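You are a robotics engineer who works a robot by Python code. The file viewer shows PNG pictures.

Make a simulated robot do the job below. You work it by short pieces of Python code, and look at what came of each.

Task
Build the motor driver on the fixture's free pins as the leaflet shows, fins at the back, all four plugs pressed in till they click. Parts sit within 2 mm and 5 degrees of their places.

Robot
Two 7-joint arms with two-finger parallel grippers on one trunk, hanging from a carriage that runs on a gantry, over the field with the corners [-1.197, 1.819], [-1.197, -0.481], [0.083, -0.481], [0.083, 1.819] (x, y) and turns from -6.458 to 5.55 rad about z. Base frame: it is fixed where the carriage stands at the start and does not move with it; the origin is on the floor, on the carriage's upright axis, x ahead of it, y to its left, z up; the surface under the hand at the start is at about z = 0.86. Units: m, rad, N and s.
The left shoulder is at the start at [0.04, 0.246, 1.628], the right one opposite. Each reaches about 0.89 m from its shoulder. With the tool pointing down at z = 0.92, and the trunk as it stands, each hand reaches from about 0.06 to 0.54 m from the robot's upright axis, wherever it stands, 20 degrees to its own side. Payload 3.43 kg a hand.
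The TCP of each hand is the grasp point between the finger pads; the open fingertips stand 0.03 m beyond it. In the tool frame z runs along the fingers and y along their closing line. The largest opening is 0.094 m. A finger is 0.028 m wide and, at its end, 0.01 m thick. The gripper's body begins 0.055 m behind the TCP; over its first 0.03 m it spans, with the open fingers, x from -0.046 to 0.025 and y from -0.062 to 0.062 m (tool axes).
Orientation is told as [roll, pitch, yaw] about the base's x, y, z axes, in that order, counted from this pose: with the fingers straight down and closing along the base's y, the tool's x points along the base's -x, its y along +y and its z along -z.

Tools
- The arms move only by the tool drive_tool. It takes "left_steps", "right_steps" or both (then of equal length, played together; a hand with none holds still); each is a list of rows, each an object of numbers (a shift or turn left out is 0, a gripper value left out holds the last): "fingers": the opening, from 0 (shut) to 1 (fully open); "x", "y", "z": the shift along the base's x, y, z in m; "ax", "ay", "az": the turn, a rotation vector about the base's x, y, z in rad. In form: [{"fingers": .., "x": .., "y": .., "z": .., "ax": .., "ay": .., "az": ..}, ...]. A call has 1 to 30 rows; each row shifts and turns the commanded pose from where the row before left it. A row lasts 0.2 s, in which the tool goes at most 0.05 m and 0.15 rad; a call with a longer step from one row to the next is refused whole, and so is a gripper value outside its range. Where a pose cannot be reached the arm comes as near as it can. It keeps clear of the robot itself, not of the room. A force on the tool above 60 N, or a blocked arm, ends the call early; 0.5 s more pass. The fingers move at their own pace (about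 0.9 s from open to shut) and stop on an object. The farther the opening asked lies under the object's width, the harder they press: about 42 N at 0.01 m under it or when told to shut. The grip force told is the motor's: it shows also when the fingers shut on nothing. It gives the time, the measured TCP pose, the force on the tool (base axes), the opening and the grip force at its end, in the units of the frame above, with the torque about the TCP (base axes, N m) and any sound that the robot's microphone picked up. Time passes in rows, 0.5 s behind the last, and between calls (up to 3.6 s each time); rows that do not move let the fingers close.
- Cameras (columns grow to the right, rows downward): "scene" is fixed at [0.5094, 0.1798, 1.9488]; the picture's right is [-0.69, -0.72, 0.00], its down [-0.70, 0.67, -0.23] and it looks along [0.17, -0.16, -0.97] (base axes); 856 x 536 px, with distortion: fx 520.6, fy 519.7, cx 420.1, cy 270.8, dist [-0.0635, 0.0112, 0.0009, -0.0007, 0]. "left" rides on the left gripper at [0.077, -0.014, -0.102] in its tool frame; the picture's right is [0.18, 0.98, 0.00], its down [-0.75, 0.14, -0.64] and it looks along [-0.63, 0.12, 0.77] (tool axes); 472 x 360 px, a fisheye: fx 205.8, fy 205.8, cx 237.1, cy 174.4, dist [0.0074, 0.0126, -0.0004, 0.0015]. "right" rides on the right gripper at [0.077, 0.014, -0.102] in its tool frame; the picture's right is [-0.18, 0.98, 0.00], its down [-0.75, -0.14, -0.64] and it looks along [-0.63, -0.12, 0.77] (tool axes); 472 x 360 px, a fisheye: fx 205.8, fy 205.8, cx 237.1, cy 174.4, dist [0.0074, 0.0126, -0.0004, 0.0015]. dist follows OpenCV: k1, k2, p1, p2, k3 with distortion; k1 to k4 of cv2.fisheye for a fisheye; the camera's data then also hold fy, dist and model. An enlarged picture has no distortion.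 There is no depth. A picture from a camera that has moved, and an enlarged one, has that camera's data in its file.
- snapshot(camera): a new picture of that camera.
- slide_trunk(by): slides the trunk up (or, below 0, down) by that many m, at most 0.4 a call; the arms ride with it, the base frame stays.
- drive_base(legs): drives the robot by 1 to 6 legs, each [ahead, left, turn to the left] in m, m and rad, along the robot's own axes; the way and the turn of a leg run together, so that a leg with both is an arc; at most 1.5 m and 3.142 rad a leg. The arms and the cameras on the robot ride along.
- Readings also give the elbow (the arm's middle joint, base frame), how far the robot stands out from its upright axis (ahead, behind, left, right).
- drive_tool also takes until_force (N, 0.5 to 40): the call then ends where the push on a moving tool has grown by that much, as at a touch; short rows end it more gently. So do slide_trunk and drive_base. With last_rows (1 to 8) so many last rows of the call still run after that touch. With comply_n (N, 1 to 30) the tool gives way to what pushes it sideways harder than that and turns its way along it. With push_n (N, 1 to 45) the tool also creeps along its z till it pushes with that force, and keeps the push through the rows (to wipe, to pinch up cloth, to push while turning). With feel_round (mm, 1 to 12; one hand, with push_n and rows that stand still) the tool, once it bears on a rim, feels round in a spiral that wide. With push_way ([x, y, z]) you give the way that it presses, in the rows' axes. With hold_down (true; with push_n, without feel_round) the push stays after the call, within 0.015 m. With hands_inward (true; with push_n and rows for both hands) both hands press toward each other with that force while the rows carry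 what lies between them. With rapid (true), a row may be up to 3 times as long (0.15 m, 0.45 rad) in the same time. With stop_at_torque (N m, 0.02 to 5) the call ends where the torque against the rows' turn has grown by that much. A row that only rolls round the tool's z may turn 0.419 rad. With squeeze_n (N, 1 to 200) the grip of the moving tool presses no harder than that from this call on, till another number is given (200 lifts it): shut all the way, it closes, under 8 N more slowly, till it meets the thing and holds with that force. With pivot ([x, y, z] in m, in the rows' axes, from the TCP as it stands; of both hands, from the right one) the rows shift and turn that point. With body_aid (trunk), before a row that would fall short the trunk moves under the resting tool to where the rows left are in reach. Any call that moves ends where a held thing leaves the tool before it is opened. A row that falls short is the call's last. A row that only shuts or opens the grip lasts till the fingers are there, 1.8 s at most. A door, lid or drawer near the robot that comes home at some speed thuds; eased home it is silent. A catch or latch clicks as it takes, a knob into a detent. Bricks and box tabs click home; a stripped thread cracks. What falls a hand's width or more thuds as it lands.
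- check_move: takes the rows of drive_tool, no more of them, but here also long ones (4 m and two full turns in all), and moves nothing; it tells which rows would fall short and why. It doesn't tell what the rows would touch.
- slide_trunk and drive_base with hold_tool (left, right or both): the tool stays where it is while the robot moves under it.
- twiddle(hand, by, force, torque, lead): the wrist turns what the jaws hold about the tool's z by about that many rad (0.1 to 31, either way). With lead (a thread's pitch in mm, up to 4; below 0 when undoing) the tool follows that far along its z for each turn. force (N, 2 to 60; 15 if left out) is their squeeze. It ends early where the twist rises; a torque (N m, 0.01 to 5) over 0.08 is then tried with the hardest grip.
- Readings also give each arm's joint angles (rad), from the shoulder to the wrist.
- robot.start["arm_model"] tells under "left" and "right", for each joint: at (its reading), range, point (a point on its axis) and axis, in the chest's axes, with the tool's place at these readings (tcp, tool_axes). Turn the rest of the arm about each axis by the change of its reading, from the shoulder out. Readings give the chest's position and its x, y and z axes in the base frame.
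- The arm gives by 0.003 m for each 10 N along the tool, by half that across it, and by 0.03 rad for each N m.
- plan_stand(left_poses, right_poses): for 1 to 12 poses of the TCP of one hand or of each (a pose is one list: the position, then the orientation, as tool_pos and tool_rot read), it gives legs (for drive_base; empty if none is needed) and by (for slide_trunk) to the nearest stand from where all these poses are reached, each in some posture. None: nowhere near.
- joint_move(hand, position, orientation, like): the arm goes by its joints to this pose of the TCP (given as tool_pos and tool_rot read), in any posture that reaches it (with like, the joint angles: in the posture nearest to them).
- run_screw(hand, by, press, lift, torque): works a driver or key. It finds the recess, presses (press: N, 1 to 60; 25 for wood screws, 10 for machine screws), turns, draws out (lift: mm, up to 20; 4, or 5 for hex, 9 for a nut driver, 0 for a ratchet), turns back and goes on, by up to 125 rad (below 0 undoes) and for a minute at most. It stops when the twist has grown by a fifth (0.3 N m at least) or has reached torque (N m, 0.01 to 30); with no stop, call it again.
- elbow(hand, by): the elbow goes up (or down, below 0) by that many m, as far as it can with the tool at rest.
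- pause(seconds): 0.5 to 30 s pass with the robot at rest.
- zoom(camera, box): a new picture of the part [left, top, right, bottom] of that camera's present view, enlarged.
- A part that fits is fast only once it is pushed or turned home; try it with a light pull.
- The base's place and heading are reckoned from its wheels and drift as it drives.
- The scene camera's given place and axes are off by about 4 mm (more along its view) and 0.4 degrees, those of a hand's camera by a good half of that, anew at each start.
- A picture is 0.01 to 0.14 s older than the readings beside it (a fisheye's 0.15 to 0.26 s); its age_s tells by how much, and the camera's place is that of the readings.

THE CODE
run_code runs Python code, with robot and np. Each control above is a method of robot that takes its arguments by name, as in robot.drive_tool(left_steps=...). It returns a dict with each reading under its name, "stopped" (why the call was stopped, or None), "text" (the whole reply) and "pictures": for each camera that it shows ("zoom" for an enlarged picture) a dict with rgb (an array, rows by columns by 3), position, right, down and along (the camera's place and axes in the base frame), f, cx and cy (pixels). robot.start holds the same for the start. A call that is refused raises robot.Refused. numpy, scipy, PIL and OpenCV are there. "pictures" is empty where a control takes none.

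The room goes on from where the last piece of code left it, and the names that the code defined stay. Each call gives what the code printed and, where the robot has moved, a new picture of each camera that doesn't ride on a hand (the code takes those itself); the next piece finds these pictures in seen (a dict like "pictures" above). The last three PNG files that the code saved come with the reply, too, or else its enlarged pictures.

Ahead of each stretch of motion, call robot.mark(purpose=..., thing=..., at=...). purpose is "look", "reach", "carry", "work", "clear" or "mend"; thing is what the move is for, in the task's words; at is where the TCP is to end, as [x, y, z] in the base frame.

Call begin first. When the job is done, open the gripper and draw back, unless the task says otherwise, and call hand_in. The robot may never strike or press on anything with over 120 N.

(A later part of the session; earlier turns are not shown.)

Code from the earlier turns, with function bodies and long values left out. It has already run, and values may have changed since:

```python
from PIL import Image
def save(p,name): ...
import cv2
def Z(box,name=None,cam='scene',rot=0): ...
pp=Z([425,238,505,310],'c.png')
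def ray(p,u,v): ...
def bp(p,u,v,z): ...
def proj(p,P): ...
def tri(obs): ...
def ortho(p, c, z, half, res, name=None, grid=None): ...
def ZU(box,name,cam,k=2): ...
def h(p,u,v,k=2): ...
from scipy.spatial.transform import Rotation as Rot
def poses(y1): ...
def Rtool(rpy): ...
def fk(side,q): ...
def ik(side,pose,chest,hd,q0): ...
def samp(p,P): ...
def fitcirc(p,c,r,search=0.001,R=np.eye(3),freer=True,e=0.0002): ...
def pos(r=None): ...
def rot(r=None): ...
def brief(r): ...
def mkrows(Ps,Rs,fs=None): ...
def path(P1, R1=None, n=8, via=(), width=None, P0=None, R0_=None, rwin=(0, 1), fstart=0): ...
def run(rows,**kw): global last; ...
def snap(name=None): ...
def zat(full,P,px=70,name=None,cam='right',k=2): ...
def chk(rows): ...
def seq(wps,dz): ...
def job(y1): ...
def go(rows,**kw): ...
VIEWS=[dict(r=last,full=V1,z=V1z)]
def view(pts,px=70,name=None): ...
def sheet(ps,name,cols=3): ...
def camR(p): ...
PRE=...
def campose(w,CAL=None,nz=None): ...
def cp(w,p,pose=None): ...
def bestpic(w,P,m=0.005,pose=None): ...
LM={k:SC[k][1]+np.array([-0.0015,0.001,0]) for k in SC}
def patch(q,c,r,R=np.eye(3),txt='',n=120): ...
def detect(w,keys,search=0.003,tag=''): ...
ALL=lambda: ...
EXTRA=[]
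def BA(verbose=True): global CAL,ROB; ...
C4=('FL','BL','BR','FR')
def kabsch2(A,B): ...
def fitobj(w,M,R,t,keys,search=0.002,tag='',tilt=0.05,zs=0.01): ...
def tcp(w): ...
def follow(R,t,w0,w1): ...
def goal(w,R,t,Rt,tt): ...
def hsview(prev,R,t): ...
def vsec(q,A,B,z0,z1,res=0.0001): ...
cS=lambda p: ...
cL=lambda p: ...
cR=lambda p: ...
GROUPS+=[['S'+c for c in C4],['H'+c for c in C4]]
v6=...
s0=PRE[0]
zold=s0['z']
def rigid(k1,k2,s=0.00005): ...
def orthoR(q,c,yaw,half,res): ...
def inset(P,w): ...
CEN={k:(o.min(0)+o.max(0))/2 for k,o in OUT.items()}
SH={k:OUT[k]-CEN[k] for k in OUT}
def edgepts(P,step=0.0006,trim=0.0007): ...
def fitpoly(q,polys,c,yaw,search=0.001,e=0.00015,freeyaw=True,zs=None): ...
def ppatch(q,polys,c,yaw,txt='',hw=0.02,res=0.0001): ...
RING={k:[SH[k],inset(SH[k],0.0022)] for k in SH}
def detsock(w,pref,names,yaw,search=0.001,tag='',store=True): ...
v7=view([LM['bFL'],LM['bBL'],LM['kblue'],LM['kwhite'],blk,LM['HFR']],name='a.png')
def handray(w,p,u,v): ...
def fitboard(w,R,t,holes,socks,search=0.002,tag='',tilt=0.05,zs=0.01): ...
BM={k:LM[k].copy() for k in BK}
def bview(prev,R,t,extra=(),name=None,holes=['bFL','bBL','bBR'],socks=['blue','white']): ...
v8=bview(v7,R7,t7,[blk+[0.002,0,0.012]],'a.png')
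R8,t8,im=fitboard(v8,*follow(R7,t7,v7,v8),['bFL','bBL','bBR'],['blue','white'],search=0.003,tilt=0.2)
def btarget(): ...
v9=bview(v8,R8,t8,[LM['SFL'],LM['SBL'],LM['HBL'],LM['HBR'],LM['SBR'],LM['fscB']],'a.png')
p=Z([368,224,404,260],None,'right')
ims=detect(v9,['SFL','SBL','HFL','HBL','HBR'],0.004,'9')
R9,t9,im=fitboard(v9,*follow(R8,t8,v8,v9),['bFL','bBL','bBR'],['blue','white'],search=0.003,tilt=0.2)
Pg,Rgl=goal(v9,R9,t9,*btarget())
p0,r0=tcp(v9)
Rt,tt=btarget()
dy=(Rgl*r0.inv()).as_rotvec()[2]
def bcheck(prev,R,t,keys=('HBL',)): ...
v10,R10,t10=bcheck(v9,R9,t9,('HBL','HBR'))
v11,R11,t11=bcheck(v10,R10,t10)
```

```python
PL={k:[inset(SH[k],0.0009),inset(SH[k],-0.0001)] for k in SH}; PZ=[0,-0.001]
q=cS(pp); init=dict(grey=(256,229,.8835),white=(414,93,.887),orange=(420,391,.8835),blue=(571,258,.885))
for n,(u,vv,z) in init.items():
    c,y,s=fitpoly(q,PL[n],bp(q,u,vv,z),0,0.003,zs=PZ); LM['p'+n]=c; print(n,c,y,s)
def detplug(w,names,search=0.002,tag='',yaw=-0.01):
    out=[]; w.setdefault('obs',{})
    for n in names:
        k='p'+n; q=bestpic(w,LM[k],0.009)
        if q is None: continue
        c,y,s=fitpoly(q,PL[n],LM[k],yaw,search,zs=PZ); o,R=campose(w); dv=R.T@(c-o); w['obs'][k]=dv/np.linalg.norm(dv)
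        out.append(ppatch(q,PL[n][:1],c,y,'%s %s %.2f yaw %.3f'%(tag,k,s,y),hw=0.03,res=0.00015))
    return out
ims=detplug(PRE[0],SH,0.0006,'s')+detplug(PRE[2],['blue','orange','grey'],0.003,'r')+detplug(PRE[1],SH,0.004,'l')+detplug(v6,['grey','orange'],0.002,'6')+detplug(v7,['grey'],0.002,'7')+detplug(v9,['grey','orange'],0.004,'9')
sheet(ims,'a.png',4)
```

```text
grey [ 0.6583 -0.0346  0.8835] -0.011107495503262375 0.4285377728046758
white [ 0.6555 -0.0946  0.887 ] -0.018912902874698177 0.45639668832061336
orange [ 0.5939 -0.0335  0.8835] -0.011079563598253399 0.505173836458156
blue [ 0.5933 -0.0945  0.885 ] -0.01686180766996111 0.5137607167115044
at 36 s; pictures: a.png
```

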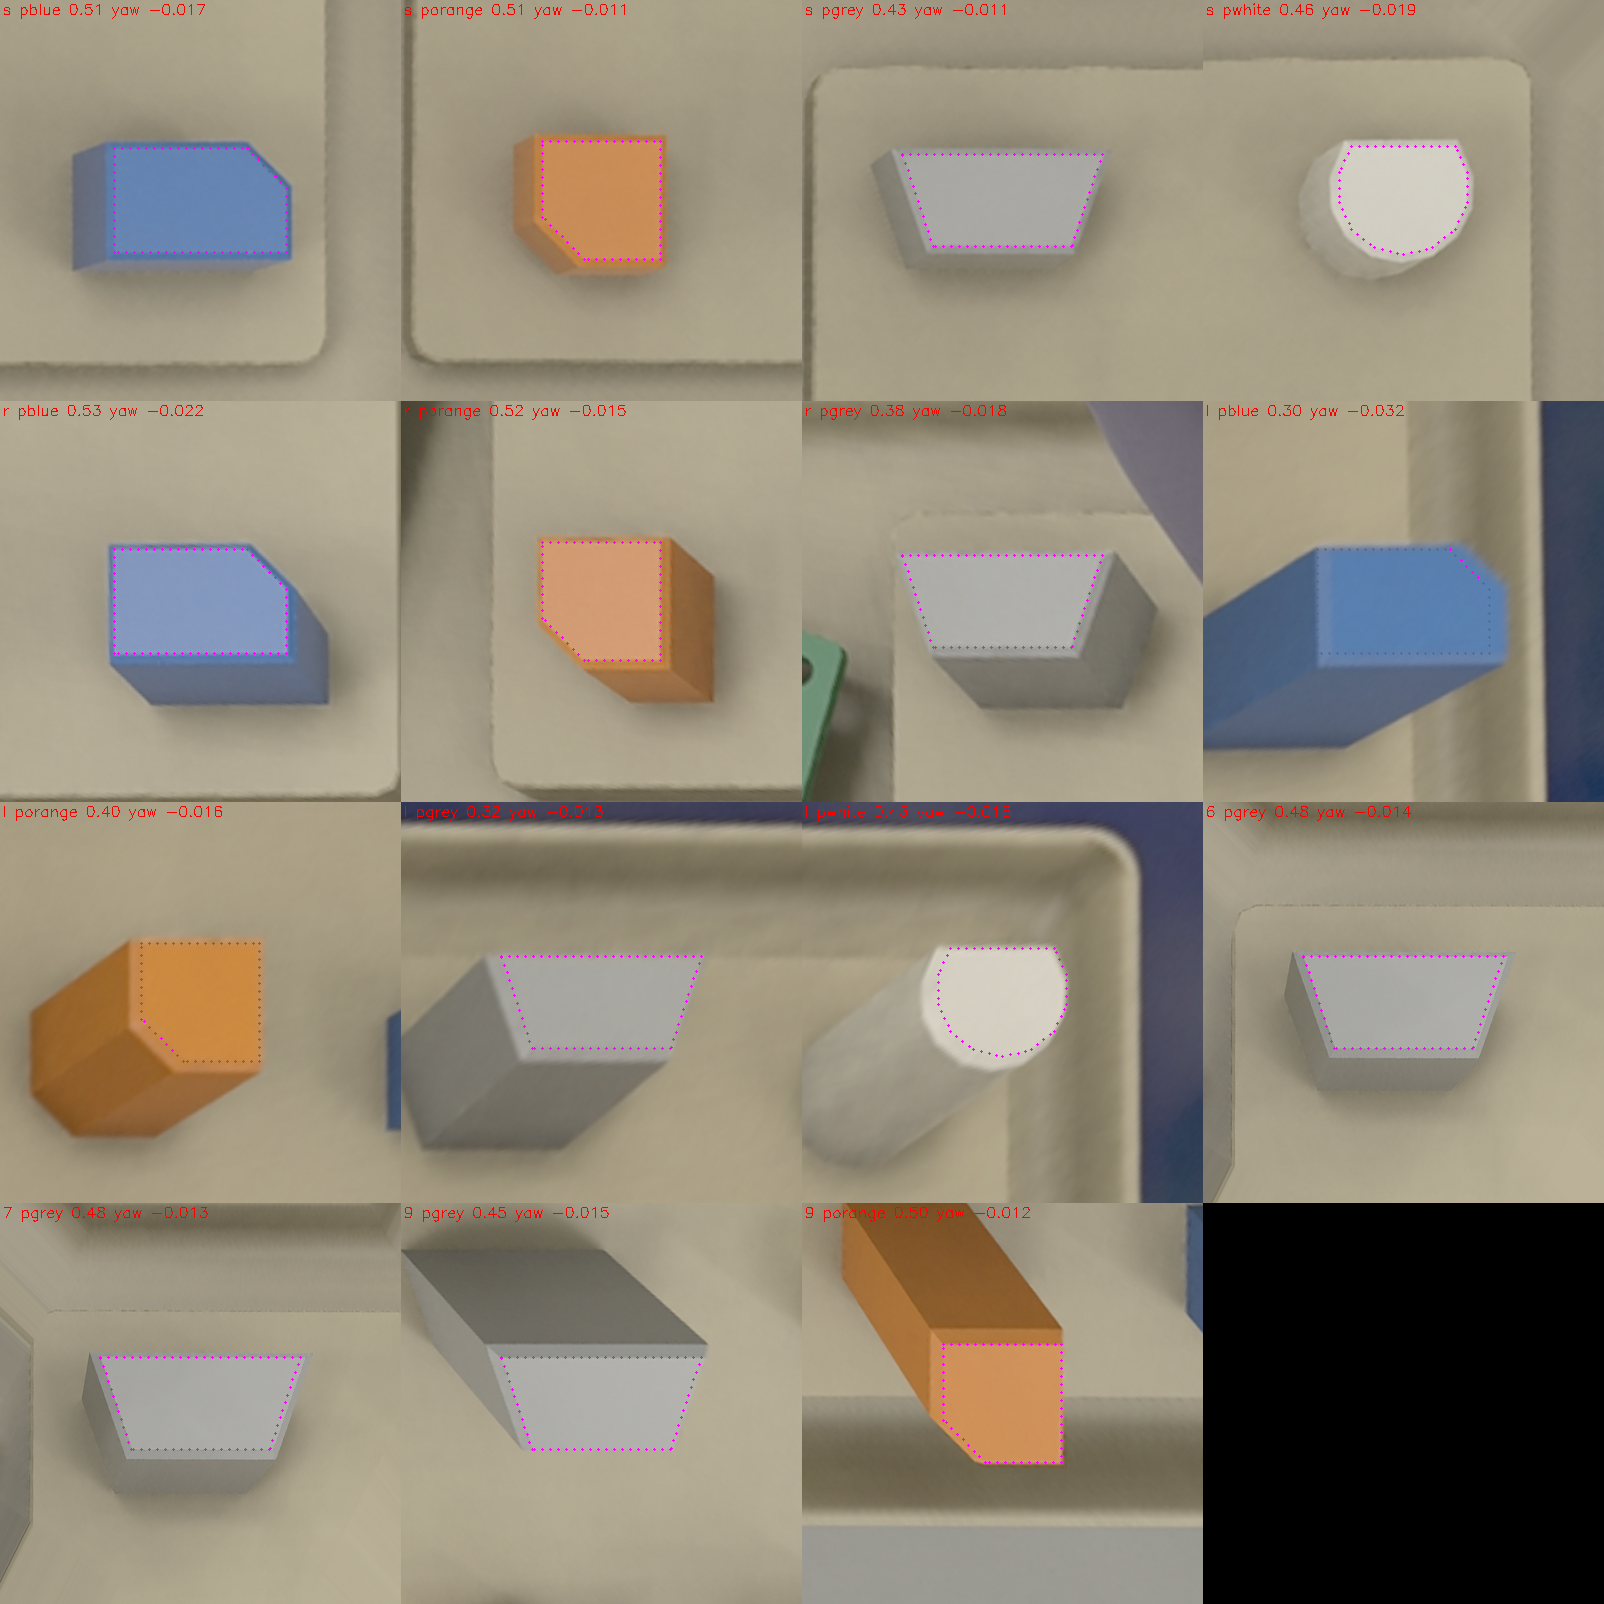

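```python
PRE[1]['obs'].pop('pblue'); v10['obs'].pop('HBR',None)
BA(1)
def resid(k): return [(w['cam'],round(float(np.linalg.norm(np.cross(campose(w)[1].T@(LM[k]-campose(w)[0]),w['obs'][k])))*1000,2)) for w in ALL() if k in w.get('obs',{})]
ims=[]
for n in SH:
    k='p'+n; print(n,LM[k],resid(k))
    w=PRE[2] if n!='white' else PRE[1]; q=bestpic(w,LM[k]); f=LM[k]+[SH[n][:,0].min(),0,0]
    ims.append(vsec(q,f+[0.0003,0.020005,0],f-[0.0003,0.020005,0],0.860,0.892))
sheet(ims,'a.png',4)
p=Z([305,8,360,45],None); Image.fromarray(p['rgb']).rotate(-37,expand=True,resample=Image.BICUBIC).save('b.png')
```

```text
scene [-0.0016  0.0071 -0.0054  0.0055  0.0044  0.0034]
left [-0.0025 -0.0021 -0.0022  0.      0.0013  0.0009]
right [-0.0003 -0.0013  0.0008 -0.0025  0.0003  0.0016]
drift [-0.001  -0.0001  0.    ]
right [ 0.0008  0.      0.0002  0.0001 -0.0005 -0.0003] {'HBL': 0.02}
blue [ 0.5928 -0.0929  0.8908] [('scene', 0.01), ('right', 0.05)]
orange [ 0.5937 -0.0328  0.8867] [('scene', 0.04), ('left', 0.12), ('right', 0.03), ('right', 0.05)]
grey [ 0.6578 -0.0338  0.8868] [('scene', 0.07), ('left', 0.2), ('right', 0.16), ('right', 0.17), ('right', 0.06), ('right', 0.03)]
white [ 0.6552 -0.094   0.889 ] [('scene', 0.02), ('left', 0.07)]
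at 36 s; pictures: a.png, b.png
```

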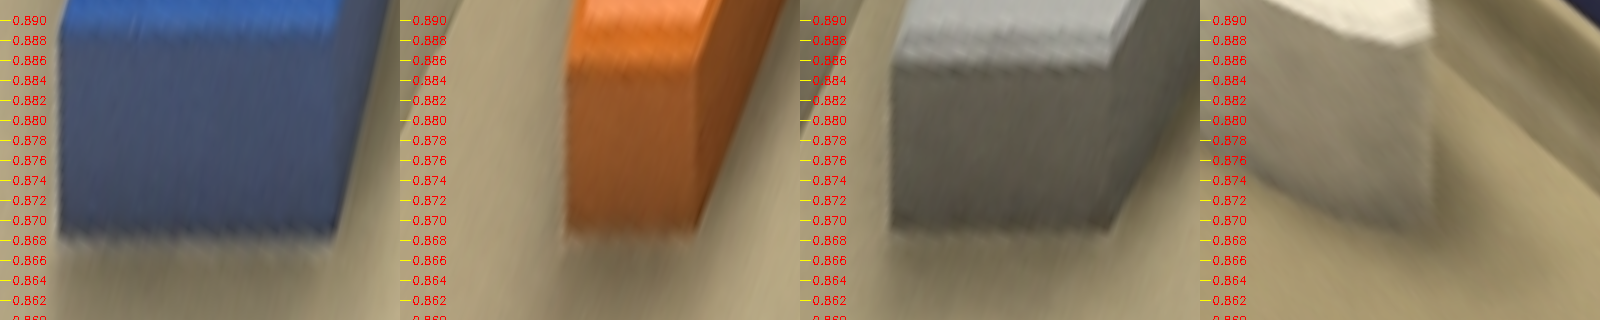

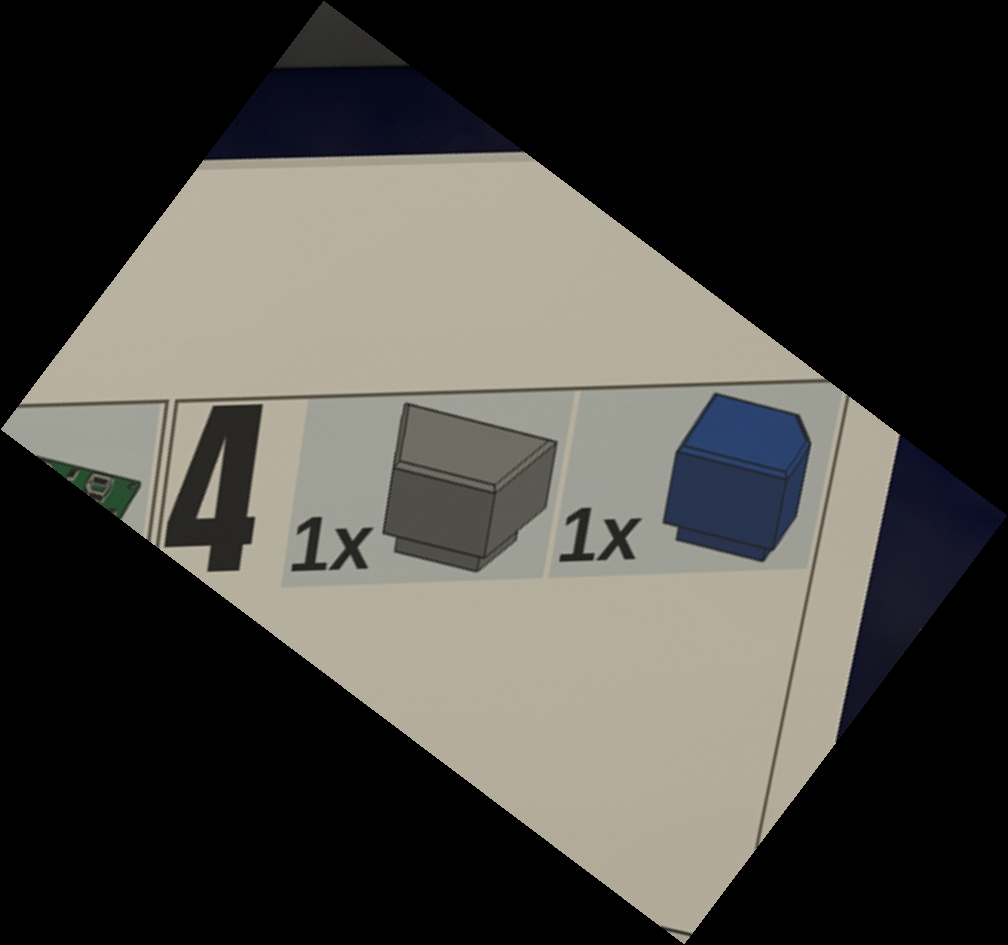

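```python
BH=dict(blue=.022,orange=.018,grey=.018,white=.020)
# middle of the fingers, from the block while it was held
for w,R,t in ((v9,R9,t9),(v10,R10,t10),(v11,R11,t11)):
    R,t,_=fitboard(w,R,t,['bFL','bBL','bBR'],['blue','white'],search=0.0008,tilt=0.2); p0,r0=tcp(w)
    Rk,tk=kabsch2(np.array([np.r_[CEN[n],.009] for n in SH]),np.array([BM['k'+n] for n in SH]))
    print(r0.inv().apply(R.apply(Rk.apply([-0.0002,0.0008,0.009])+tk)+t-p0),(r0.inv()*R*Rk).as_euler('xyz'))
R11,t11=R,t
for n in SH: LM['K'+n]=R11.apply(BM['k'+n])+t11
GROUPS.append(['K'+n for n in SH])
robot.mark(purpose='clear',thing='circuit board',at=[float(x) for x in pos()])
go([dict(fingers=0.028/0.094)])
v12=view([LM['Kblue'],LM['Kwhite'],LM['HBL'],LM['SFL']]); v12.update(cam='right',pre=False)
p=pos(); Pg=np.r_[LM['pgrey'][:2]+[0.0003,0],0.9063]
rows=path(Pg,[0,0,-np.pi/2-0.014],n=14,via=[p+[0,0,0.035],p+[-0.02,-0.01,0.03],Pg+[0.02,0.01,0.07],Pg+[0,0,0.055],Pg+[0,0,0.04]])
print(p+np.cumsum([[r['x'],r['y'],r['z']] for r in rows],0)); print(chk(rows))
```

```text
fit [-0.0002  0.0004  0.      0.0011  0.0002 -0.0013] {'bFL': 0.01, 'bBL': 0.11, 'bBR': 0.0, 'kblue': 0.11, 'kwhite': 0.07}
[ 0.0004  0.0011 -0.033 ] [ 0.0024 -0.0006  1.5781]
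fit [-0.0001 -0.0001 -0.0008  0.0007 -0.     -0.0018] {'bFL': 0.09, 'bBL': 0.17, 'bBR': 0.01, 'kblue': 0.11, 'kwhite': 0.02}
[ 0.0001 -0.0002 -0.034 ] [ 0.0044 -0.0053  1.5757]
fit [-0.      0.0001  0.0002 -0.001   0.0096  0.0003] {'bFL': 0.14, 'bBL': 0.09, 'bBR': 0.02, 'kblue': 0.16, 'kwhite': 0.21}
[-0.0003 -0.0014 -0.0332] [-0.0035  0.0149  1.5778]
t 36.5 pos [0.8151, 0.0626, 0.9381] rot [0.003, 0.0, -1.583] F [1.1, -0.1, 0.7] T [-0.02, -0.01, 0.04] w 0.0279 g 0.1 stop None
  q [0.288, 0.278, 0.73, 1.192, 0.248, -1.588, 1.518] chest [0.0758, 0.1008, 1.4533]
  > right_mean force: [-0.35, 0.25, 0.15]
  > right joints allow a turn about the tool's z of: [3.84, -6.283]
[[ 0.8148  0.0624  0.9437]
 [ 0.8096  0.0595  0.9555]
 [ 0.7941  0.0501  0.9634]
 [ 0.7773  0.0397  0.9664]
 [ 0.7603  0.0292  0.9677]
 [ 0.7434  0.0187  0.9679]
 [ 0.7264  0.0081  0.9672]
 [ 0.7095 -0.0024  0.9655]
 [ 0.6928 -0.0128  0.9624]
 [ 0.6765 -0.0228  0.9565]
 [ 0.6632 -0.0308  0.9444]
 [ 0.6584 -0.0336  0.9255]
 [ 0.6581 -0.0338  0.9119]
 [ 0.6581 -0.0338  0.9063]]
every row is in reach
at 36 s; pictures: scene, 270_zoom.png, 271_zoom.png, 272_zoom.png
```

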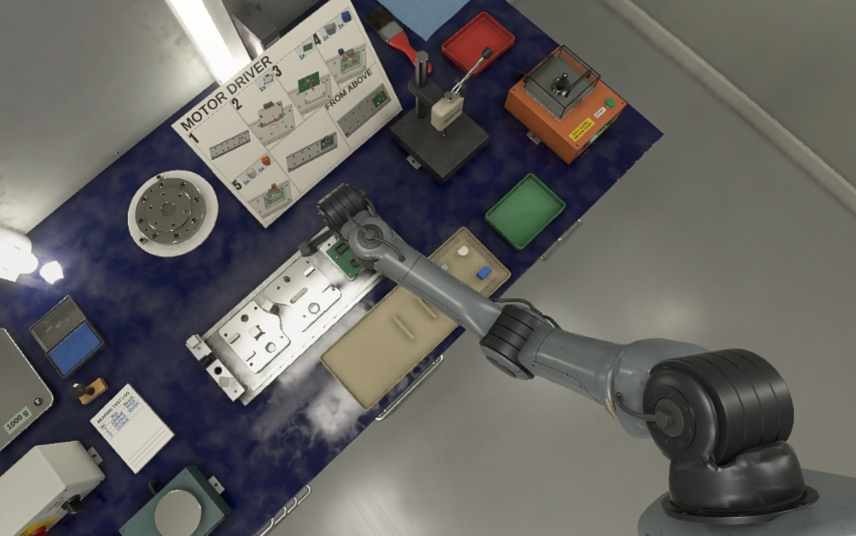

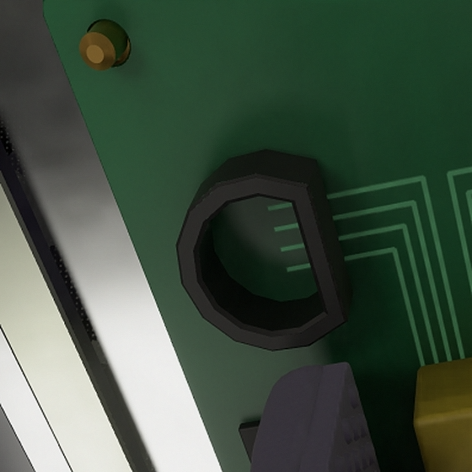

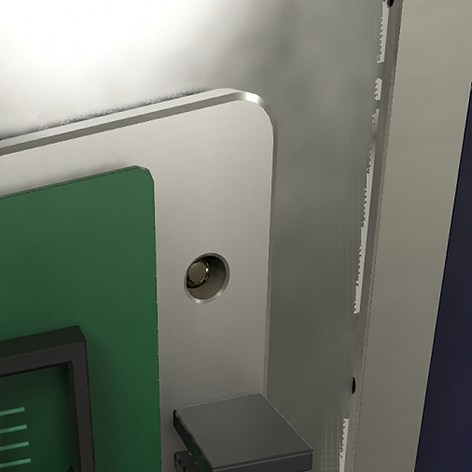

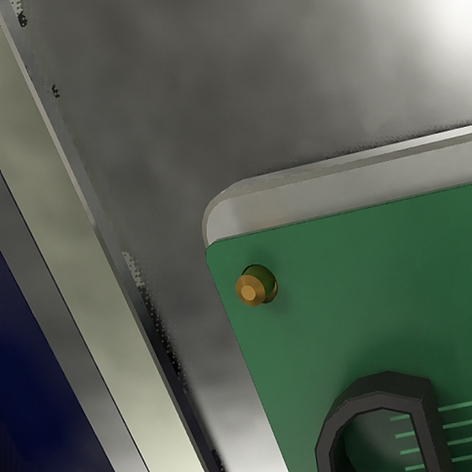

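```python
offs=[];rr=[]
for w in VIEWS:
    r0=rot(w['r']); o=r0.inv().apply(np.array(w['full']['position'])-pos(w['r'])); offs.append(o); rr.append(r0.inv()*Rot.from_matrix(camR(w['full'])))
RM=Rot.concatenate(rr).mean()
for w,o,r in zip(VIEWS,offs,rr): print(o,(r*RM.inv()).as_rotvec(),w.get('nz'))
print(np.mean(offs,0),np.median(offs,0))
```

```text
[-0.0766  0.0141  0.1046] [-0.      0.0013 -0.0007] [ 0.0002 -0.0009 -0.0006 -0.0009  0.0005  0.0008]
[-0.078   0.0148  0.1026] [ 0.0021 -0.0017 -0.0004] [ 0.0008  0.0007 -0.0002 -0.0004 -0.0031 -0.005 ]
[-0.0779  0.0126  0.1031] [0.0009 0.0001 0.0012] [-0.0008  0.0007 -0.      0.001  -0.0007 -0.0005]
[-0.078   0.0136  0.1015] [-0.0003 -0.0008  0.0004] [-0.0001  0.0001  0.0003 -0.0003  0.0001  0.0022]
[-0.0769  0.0141  0.1018] [ 0.0002  0.002  -0.001 ] [ 0.0011 -0.0003  0.0004 -0.0004  0.0006  0.0007]
[-0.0771  0.0138  0.1034] [-0.001   0.0021 -0.0004] [-0.0001 -0.0002  0.0002 -0.0001  0.0005  0.0002]
[-0.0788  0.0138  0.1023] [-0.0003 -0.003  -0.0004] [-0.0009 -0.0007 -0.0003 -0.0006  0.0004 -0.0011]
[-0.0789  0.015   0.1019] [ 0.0014 -0.0013 -0.0009] [ 0.0008  0.0002 -0.0002  0.0001 -0.0008  0.0015]
[-0.0769  0.0121  0.1016] [-0.0011 -0.      0.001 ] [-0.      0.0005  0.0003  0.0004  0.0015 -0.0004]
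[-0.0772  0.0136  0.1015] [ 0.0023  0.0013 -0.0002] [-0.0008  0.0003 -0.0003  0.0007  0.0002  0.0027]
[-0.077   0.0136  0.1023] [-0.0002  0.0006 -0.0019] [-0.0002 -0.0004 -0.0004  0.0003  0.0014  0.001 ]
[-0.0773  0.0143  0.1027] [ 0.0023  0.0009 -0.0008] None
[-0.0764  0.0154  0.1025] [-0.0003 -0.0013  0.0011] [-0.0003  0.0009  0.0004 -0.0005  0.0001 -0.0008]
[-0.0766  0.0143  0.1017] [-0.0005 -0.0002 -0.0003] [-0.0003 -0.0008  0.0001 -0.0004  0.0001 -0.0003]
[-0.077   0.0131  0.1023] [-0.002   0.0002  0.0016] [ 0.0008  0.      0.0002  0.0001 -0.0005 -0.0003]
[-0.077   0.0133  0.1023] [-0.0036  0.      0.0016] None
[-0.0773  0.0138  0.1024] [-0.0771  0.0138  0.1023]
at 36 s; pictures: none, as the robot has not moved
```

```python
MO=np.array([-0.077,0.014,0.1022])
def tcp(w):
    campose(w); nz=w.get('nz',np.zeros(6)); r=Rot.from_matrix(w['R'])*RM.inv()
    return w['o']-r.apply(MO)+nz[:3],Rot.from_rotvec(nz[3:])*r
for w,R,t in ((v9,R9,t9),(v10,R10,t10),(v11,R11,t11)):
    R,t,_=fitboard(w,R,t,['bFL','bBL','bBR'],['blue','white'],search=0.0008,tilt=0.2); p0,r0=tcp(w)
    print(r0.inv().apply(R.apply(Rk.apply([-0.0002,0.0008,0.009])+tk)+t-p0),(r0.inv()*R*Rk).as_euler('xyz'))
Pg=np.r_[LM['pgrey'][:2]+[0.0004,0],0.9063]
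robot.mark(purpose='reach',thing='grey plug',at=[float(x) for x in Pg])
p,r0=tcp(v11)
go(path(Pg,[0,0,-np.pi/2-0.016],n=14,via=[p+[0,0,0.035],p+[-0.02,-0.01,0.03],Pg+[0.02,0.01,0.07],Pg+[0,0,0.055],Pg+[0,0,0.04]],P0=p,R0_=r0))
def V(pts,name=None,px=70):
    w=view(pts,px,name); w.update(cam='right',pre=False); return w
v13=V([LM['pgrey'],LM['porange'],LM['pblue'],LM['Kgrey'],LM['Kwhite'],LM['fscF']],'a.png'); sheet(v13['z'],'b.png',3)
pk=Z([312,203,400,287],'c.png')
```

```text
fit [-0.0002  0.0004  0.      0.0011  0.0002 -0.0013] {'bFL': 0.01, 'bBL': 0.11, 'bBR': 0.0, 'kblue': 0.11, 'kwhite': 0.07}
[-0.0004 -0.0003 -0.0334] [ 0.0037 -0.0009  1.577 ]
fit [-0.0001 -0.0001 -0.0008  0.0007 -0.     -0.0018] {'bFL': 0.09, 'bBL': 0.17, 'bBR': 0.01, 'kblue': 0.11, 'kwhite': 0.02}
[-0.0003 -0.0004 -0.0335] [ 0.0047 -0.0058  1.576 ]
fit [ 0.     -0.      0.     -0.0006  0.0025 -0.    ] {'bFL': 0.1, 'bBL': 0.1, 'bBR': 0.02, 'kblue': 0.14, 'kwhite': 0.16}
[-0.0003 -0.0003 -0.0333] [-0.0043  0.0154  1.5763]
t 39.7 pos [0.6568, -0.0331, 0.9063] rot [0.001, 0.0, -1.583] F [0.6, 0.3, 0.7] T [0.0, 0.0, -0.05] w 0.0279 g 0.1 stop None
  q [-0.066, -0.07, 0.941, 1.703, 0.29, -1.609, 1.304] chest [0.0758, 0.1008, 1.4533]
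  > right joints allow a turn about the tool's z of: [2.618, -5.585]
at 40 s; pictures: scene, a.png, b.png, c.png
```

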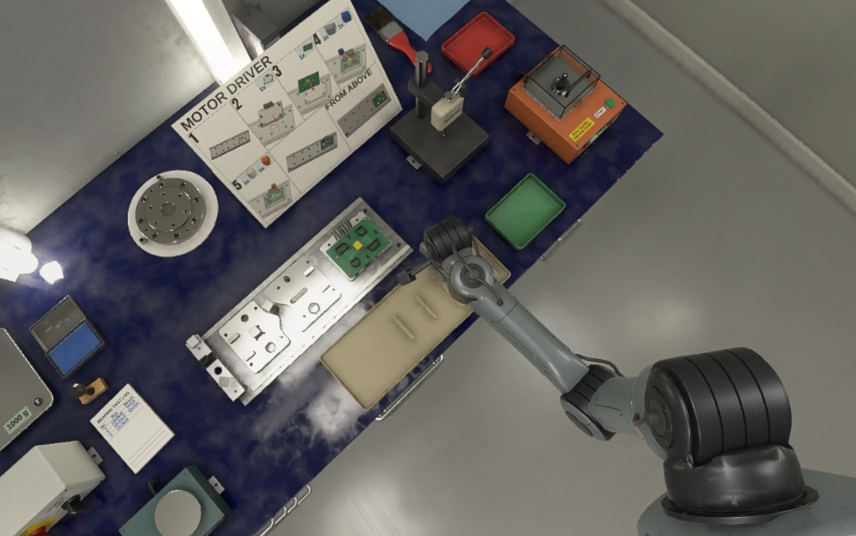

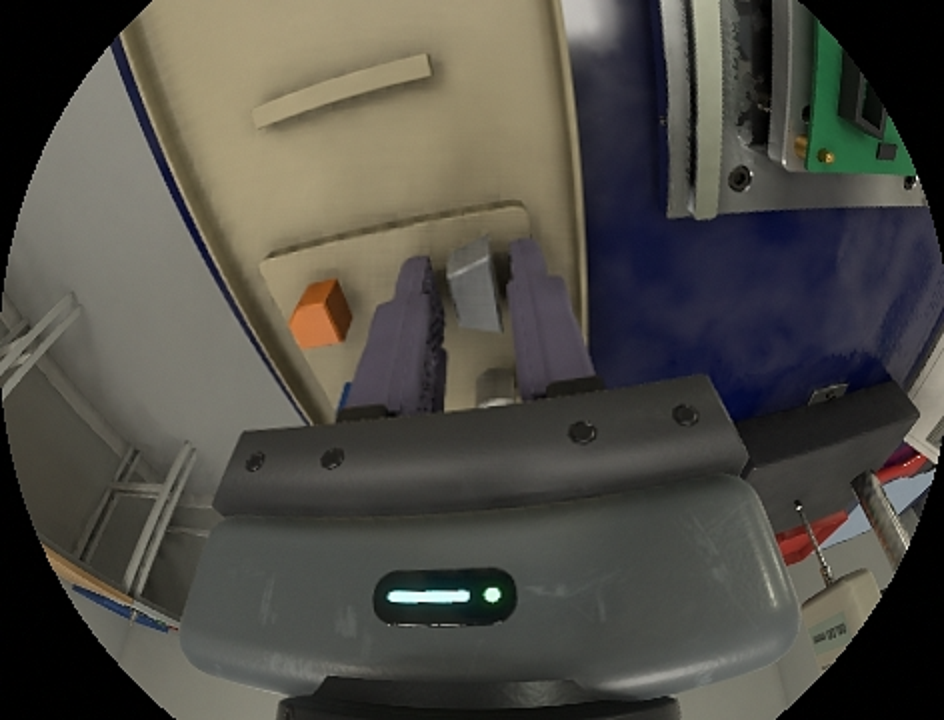

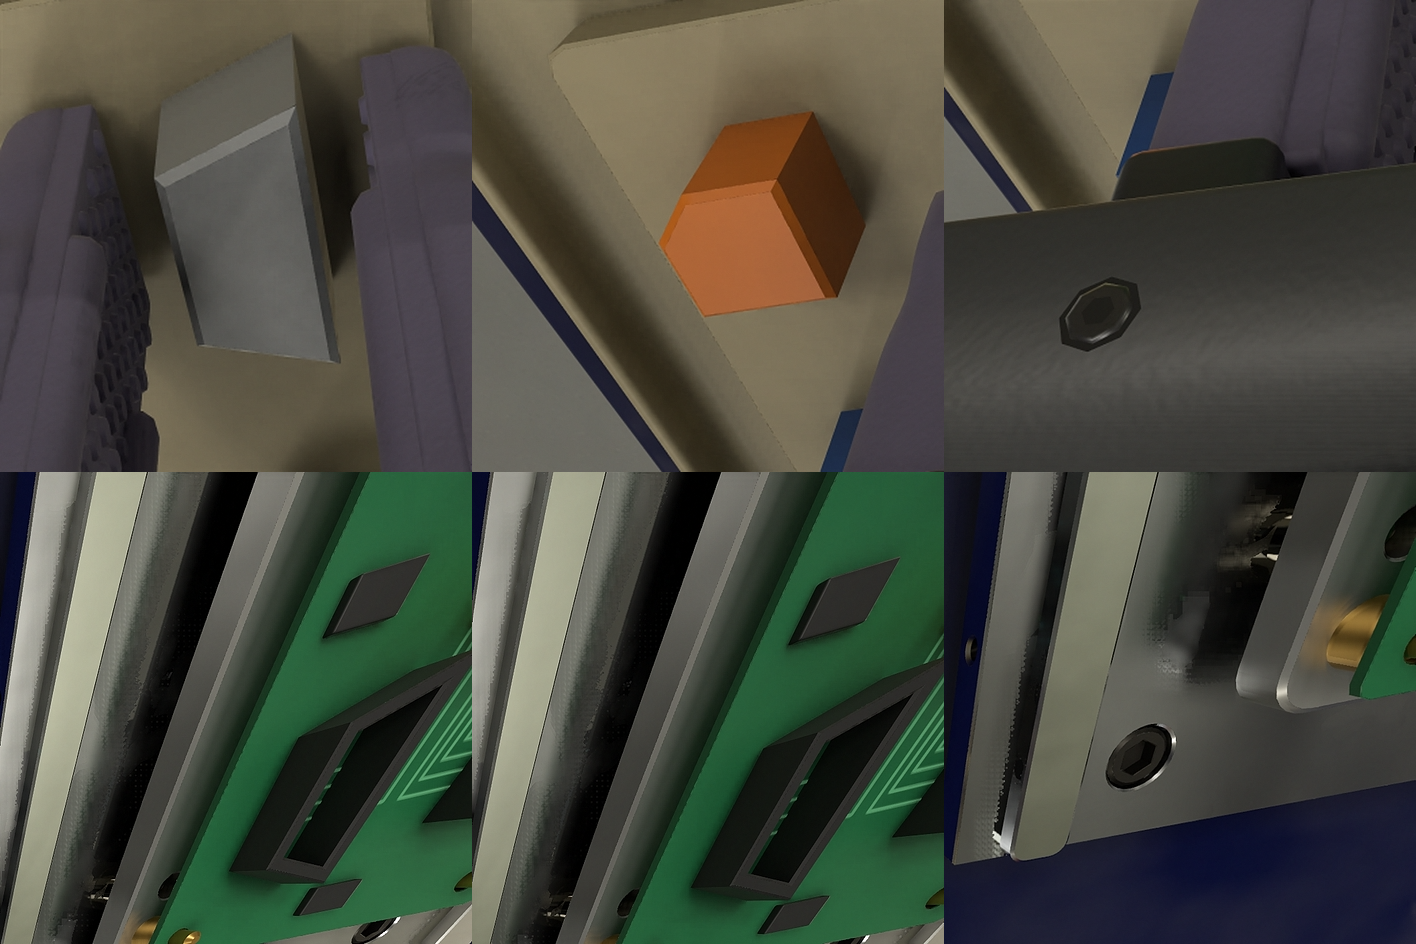

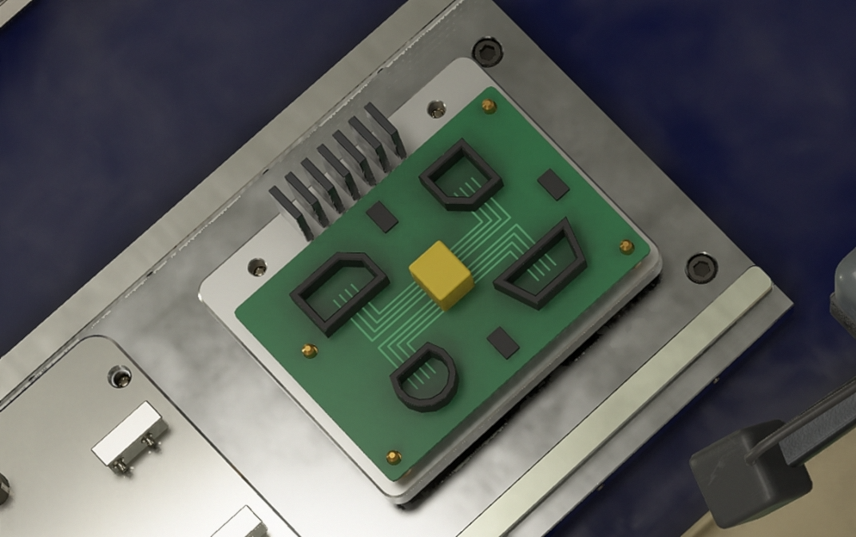

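```python
s0['z']=[pk]; ims=detsock(s0,'K',SH,0.0,0.001,'s'); s0['z']=zold
ims+=detsock(v12,'K',['blue','white'],0.0,0.002,'12'); detect(v12,['HBL'],0.002)
ims+=detsock(v13,'K',['grey'],0.0,0.002,'13'); detect(v13,['fscF'],0.002); ims+=detplug(v13,['grey','orange'],0.002,'13')
EXTRA.append(rigid(['k'+n for n in SH],['K'+n for n in SH]))
BA(2); sheet(ims,'a.png',5)
for n in SH: print(n,LM['K'+n],resid('K'+n))
def kyaw(): return kabsch2(np.array([np.r_[CEN[n],0] for n in SH]),np.array([LM['K'+n] for n in SH]))[0].as_rotvec()[2]
p0,r0=tcp(v13); print(kyaw(),LM['SFL'],LM['pgrey'],p0,r0.as_euler('xyz'),r0.inv().apply(LM['pgrey']-p0))
```

```text
scene [-0.0019  0.0079 -0.0055  0.0061  0.0046  0.0031]
left [-0.0024 -0.0022 -0.0023 -0.      0.0014  0.0006]
right [-0.0003 -0.0012  0.0007 -0.0024  0.0006  0.0012]
drift [-0.0009 -0.0003  0.0001]
right [ 0.0008 -0.0001 -0.0003  0.     -0.0004  0.    ] {'Kblue': 0.04, 'Kwhite': 0.05, 'HBL': 0.02}
right [-0.0003  0.0005  0.0001  0.0005  0.0004  0.0011] {'Kgrey': 0.02, 'fscF': 0.02, 'pgrey': 0.05, 'porange': 0.05}
blue [0.836  0.0894 0.9047] [('scene', 0.07), ('right', 0.04)]
orange [0.8356 0.0353 0.9047] [('scene', 0.15)]
grey [0.7935 0.0357 0.9047] [('scene', 0.05), ('right', 0.02)]
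white [0.7921 0.0897 0.9047] [('scene', 0.06), ('right', 0.05)]
-0.009121463341333408 [0.7818 0.1149 0.8937] [ 0.6578 -0.0339  0.8869] [ 0.6581 -0.0334  0.906 ] [ 0.0009  0.0002 -1.583 ] [ 0.0004 -0.0004 -0.019 ]
at 40 s; pictures: none, as the robot has not moved
```

```python
def inhand(w,n,rel,yawrel=np.pi/2+0.005,search=0.0012,tag=''):
    # place of the held plug's top, with its height in the hand taken from the grasp
    p0,r0=tcp(w); P=p0+r0.apply(rel); q=bestpic(w,P,0.008); y0=r0.as_euler('xyz')[2]+yawrel
    c,y,s=fitpoly(q,PL[n],P,y0,search,zs=PZ)
    return c,y,r0.inv().apply(c-p0),y-r0.as_euler('xyz')[2],ppatch(q,PL[n][:1],c,y,'%s %s %.2f'%(tag,n,s))
def carry(n,w,rel,yrel,zt=0.975,nrow=14,side=(0,0)):
    p0,r0=tcp(w); R1=Rot.from_rotvec([0,0,kyaw()-yrel]); seat=LM['K'+n]+[0,0,BH[n]]-R1.apply(rel); P1=seat+[0,0,0.0135]
    mid=(p0+P1)/2; mid[:2]+=side
    rows=path(P1,R1,n=nrow,via=[np.r_[p0[:2],0.945],np.r_[p0[:2],0.955],np.r_[p0[:2],0.96],np.r_[mid[:2],zt+0.01],np.r_[P1[:2],zt+0.01],np.r_[P1[:2],zt]],P0=p0,R0_=r0,rwin=(0.15,0.9))
    return rows,seat,p0+np.cumsum([[r['x'],r['y'],r['z']] for r in rows],0)
n='grey'; rel=r0.inv().apply(LM['pgrey']-p0)
go([dict(fingers=0.0)])
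v14=V([LM['pgrey'],LM['porange'],LM['fscF']]); detect(v14,['fscF'],0.002); detplug(v14,['orange'],0.002); BA(False)
c,y,rel,yrel,im=inhand(v14,n,rel); print(c,y,rel,yrel)
rows,seat,tr=carry(n,v14,rel,yrel,zt=0.97); print(tr,seat)
robot.mark(purpose='carry',thing='grey plug',at=[float(x) for x in seat])
go(rows)
v15=V([LM['Kgrey']+[0,0,0.025],LM['Kgrey']+[0,0.01,0.003],LM['Kwhite'],LM['Kblue'],LM['Korange'],LM['HBL']],'a.png'); sheet(v15['z'],'b.png',3)
```

```text
t 40.4 pos [0.6574, -0.0333, 0.9059] rot [0.001, 0.0, -1.583] F [-0.2, -0.4, 1.0] T [-0.02, -0.02, 0.01] w 0.0142 g 41.8 stop None
  q [-0.068, -0.07, 0.939, 1.705, 0.29, -1.611, 1.304] chest [0.0758, 0.1008, 1.4533]
  > right_mean force: [-0.17, 0.13, -0.04]
  > right joints allow a turn about the tool's z of: [2.618, -5.585]
[ 0.658  -0.0339  0.8876] -0.0013909410237589502 [ 0.0003 -0.0002 -0.019 ] 1.580639462430741
[[ 0.6582 -0.0336  0.9114]
 [ 0.6583 -0.0336  0.9229]
 [ 0.6599 -0.0327  0.9398]
 [ 0.6689 -0.0281  0.953 ]
 [ 0.6826 -0.0211  0.9602]
 [ 0.6972 -0.0136  0.9648]
 [ 0.712  -0.006   0.9681]
 [ 0.727   0.0017  0.9705]
 [ 0.742   0.0094  0.9721]
 [ 0.7572  0.0172  0.9728]
 [ 0.7723  0.025   0.9721]
 [ 0.787   0.0325  0.9684]
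 [ 0.7935  0.0359  0.9601]
 [ 0.7938  0.036   0.9554]] [0.7938 0.036  0.9419]
t 43.7 pos [0.7943, 0.0352, 0.9555] rot [-0.003, -0.003, -1.591] F [-0.5, 0.1, 0.8] T [0.06, 0.02, 0.02] w 0.0142 g 41.9 stop None
  q [0.206, 0.248, 0.759, 1.344, 0.316, -1.67, 1.44] chest [0.0757, 0.1008, 1.4533]
  > right joints allow a turn about the tool's z of: [2.618, -5.934]
at 44 s; pictures: scene, a.png, b.png
```

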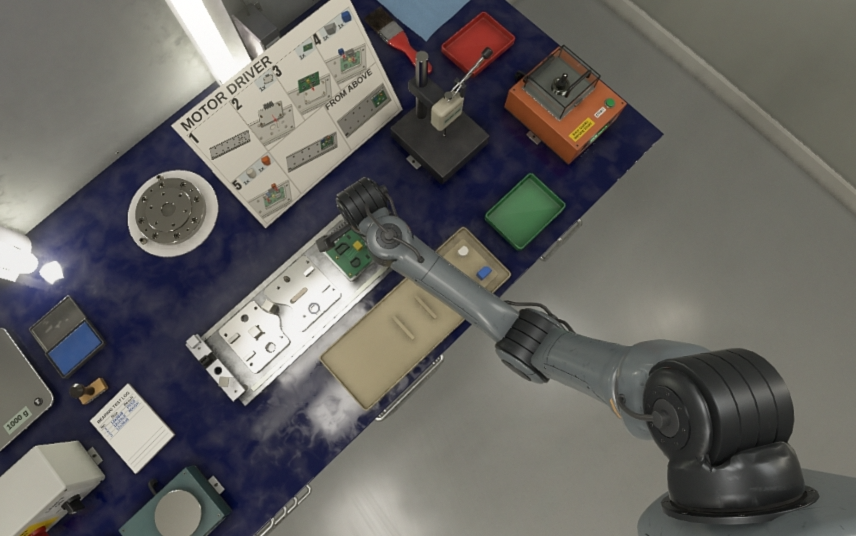

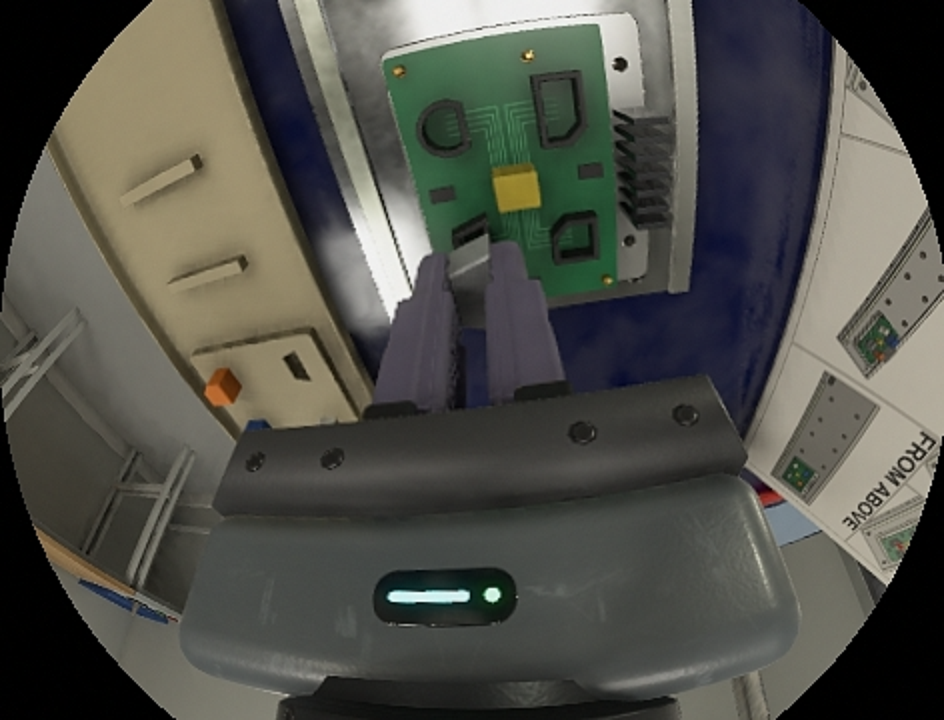

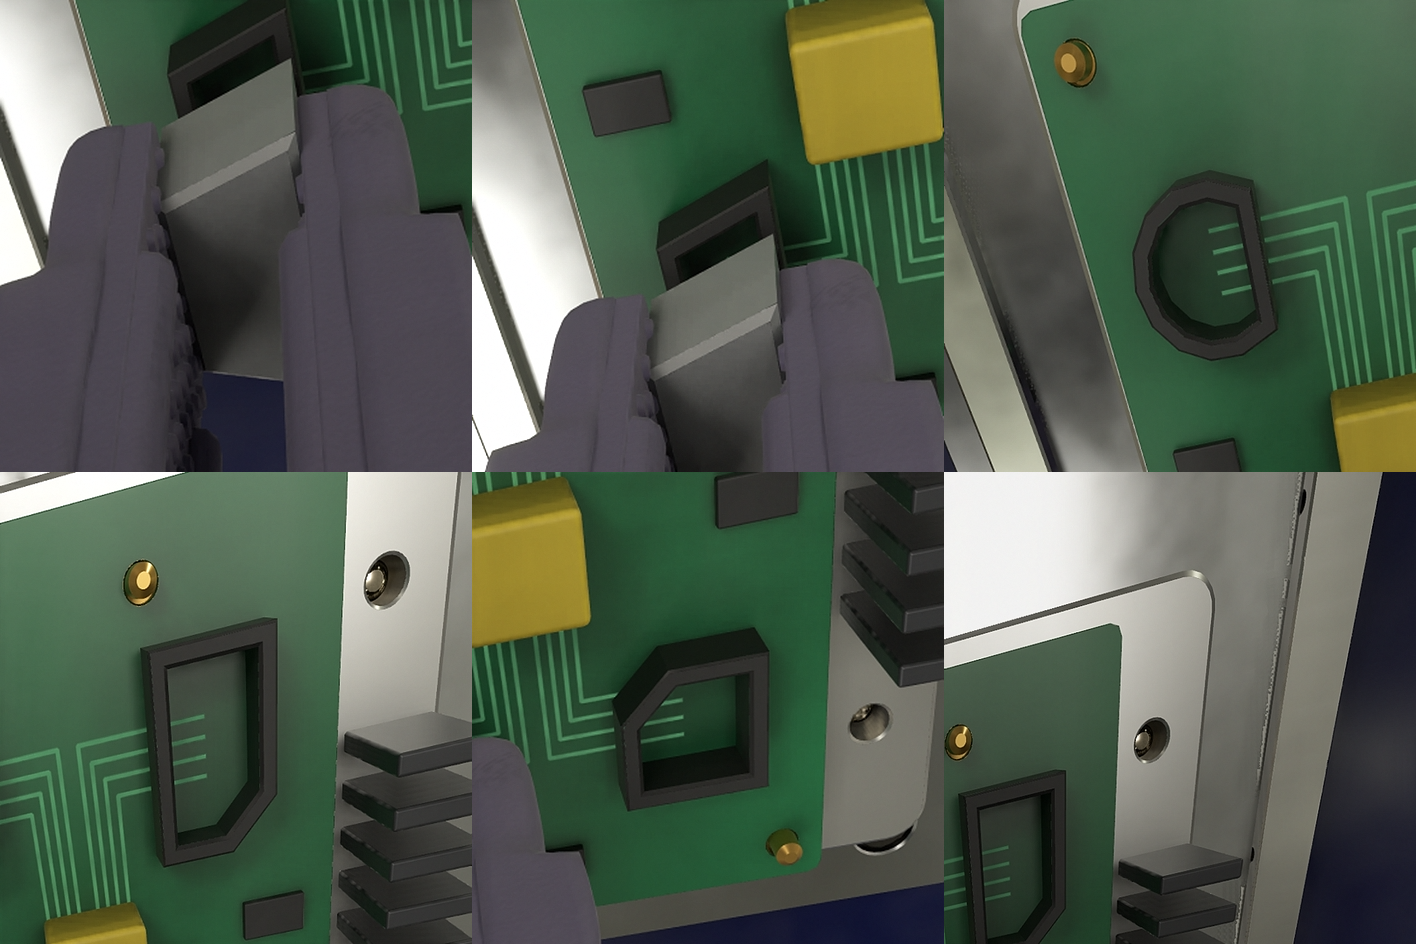

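```python
def wire(w,p,n,rel,yrel,name=None,k=2,sock=True):
    q=cp(w,p); p0,r0=tcp(w); im=cv2.resize(np.clip(255*(p['rgb']/255.)**0.65,0,255).astype(np.uint8),None,fx=k,fy=k,interpolation=cv2.INTER_CUBIC)
    Rp=r0*Rot.from_rotvec([0,0,yrel]); c=p0+r0.apply(rel)
    def dots(P,col):
        for u,v in (proj(q,P)+.5)*k-.5: cv2.circle(im,(int(round(u)),int(round(v))),1,col,-1)
    for P,z in ((PL[n][0],0),(PL[n][1],-0.001),(PL[n][1],-BH[n])): dots(Rp.apply(edgepts(P,0.001,0)[0]+[0,0,z])+c,(255,0,255))
    if sock:
        for P in RING[n]: dots(Rot.from_rotvec([0,0,kyaw()]).apply(edgepts(P,0.001,0)[0])+LM['K'+n],(0,255,255))
    if name: Image.fromarray(im).save(name)
    return im
def offset(w,n,rel,yrel):
    p0,r0=tcp(w); e=p0+r0.apply(rel+[0,0,-BH[n]])-LM['K'+n]; ey=r0.as_euler('xyz')[2]+yrel-kyaw()
    print(n,'shoulder - socket',e*1000,'mm; yaw',round(ey,4),'tcp',p0,r0.as_euler('xyz')); return e,ey
ims=detsock(v15,'K',['blue','white','orange'],kyaw(),0.002,'15'); detect(v15,['HBL','HBR'],0.002); BA(1)
c,y,rel2,yrel2,im=inhand(v15,n,rel); print(rel,yrel,rel2,yrel2); sheet(ims+[im],'a.png',4)
YR=1.5765; relg=np.array([rel2[0],-0.0003,rel[2]])
wire(v15,v15['z'][0],n,relg,YR,'b.png'); e,ey=offset(v15,n,relg,YR)
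```

```text
scene [-0.0015  0.008  -0.0053  0.0063  0.0045  0.0028]
left [-0.0026 -0.0023 -0.0024  0.0001  0.0013  0.0003]
right [-0.0004 -0.0012  0.0006 -0.0024  0.0008  0.0009]
drift [-0.0005 -0.0003  0.0002]
right [-0.0002  0.0002  0.0006  0.0001  0.0001  0.0002] {'Kblue': 0.34, 'Kwhite': 0.07, 'Korange': 0.23, 'HBL': 0.37, 'HBR': 0.03}
[ 0.0003 -0.0002 -0.019 ] 1.580639462430741 [ 0.0004 -0.0002 -0.019 ] 1.5805176757829942
grey shoulder - socket [ 0.1779 -0.6152 12.7582] mm; yaw -0.0052 tcp [0.7941 0.0355 0.9546] [-0.0012 -0.0014 -1.5898]
at 44 s; pictures: a.png, b.png
```

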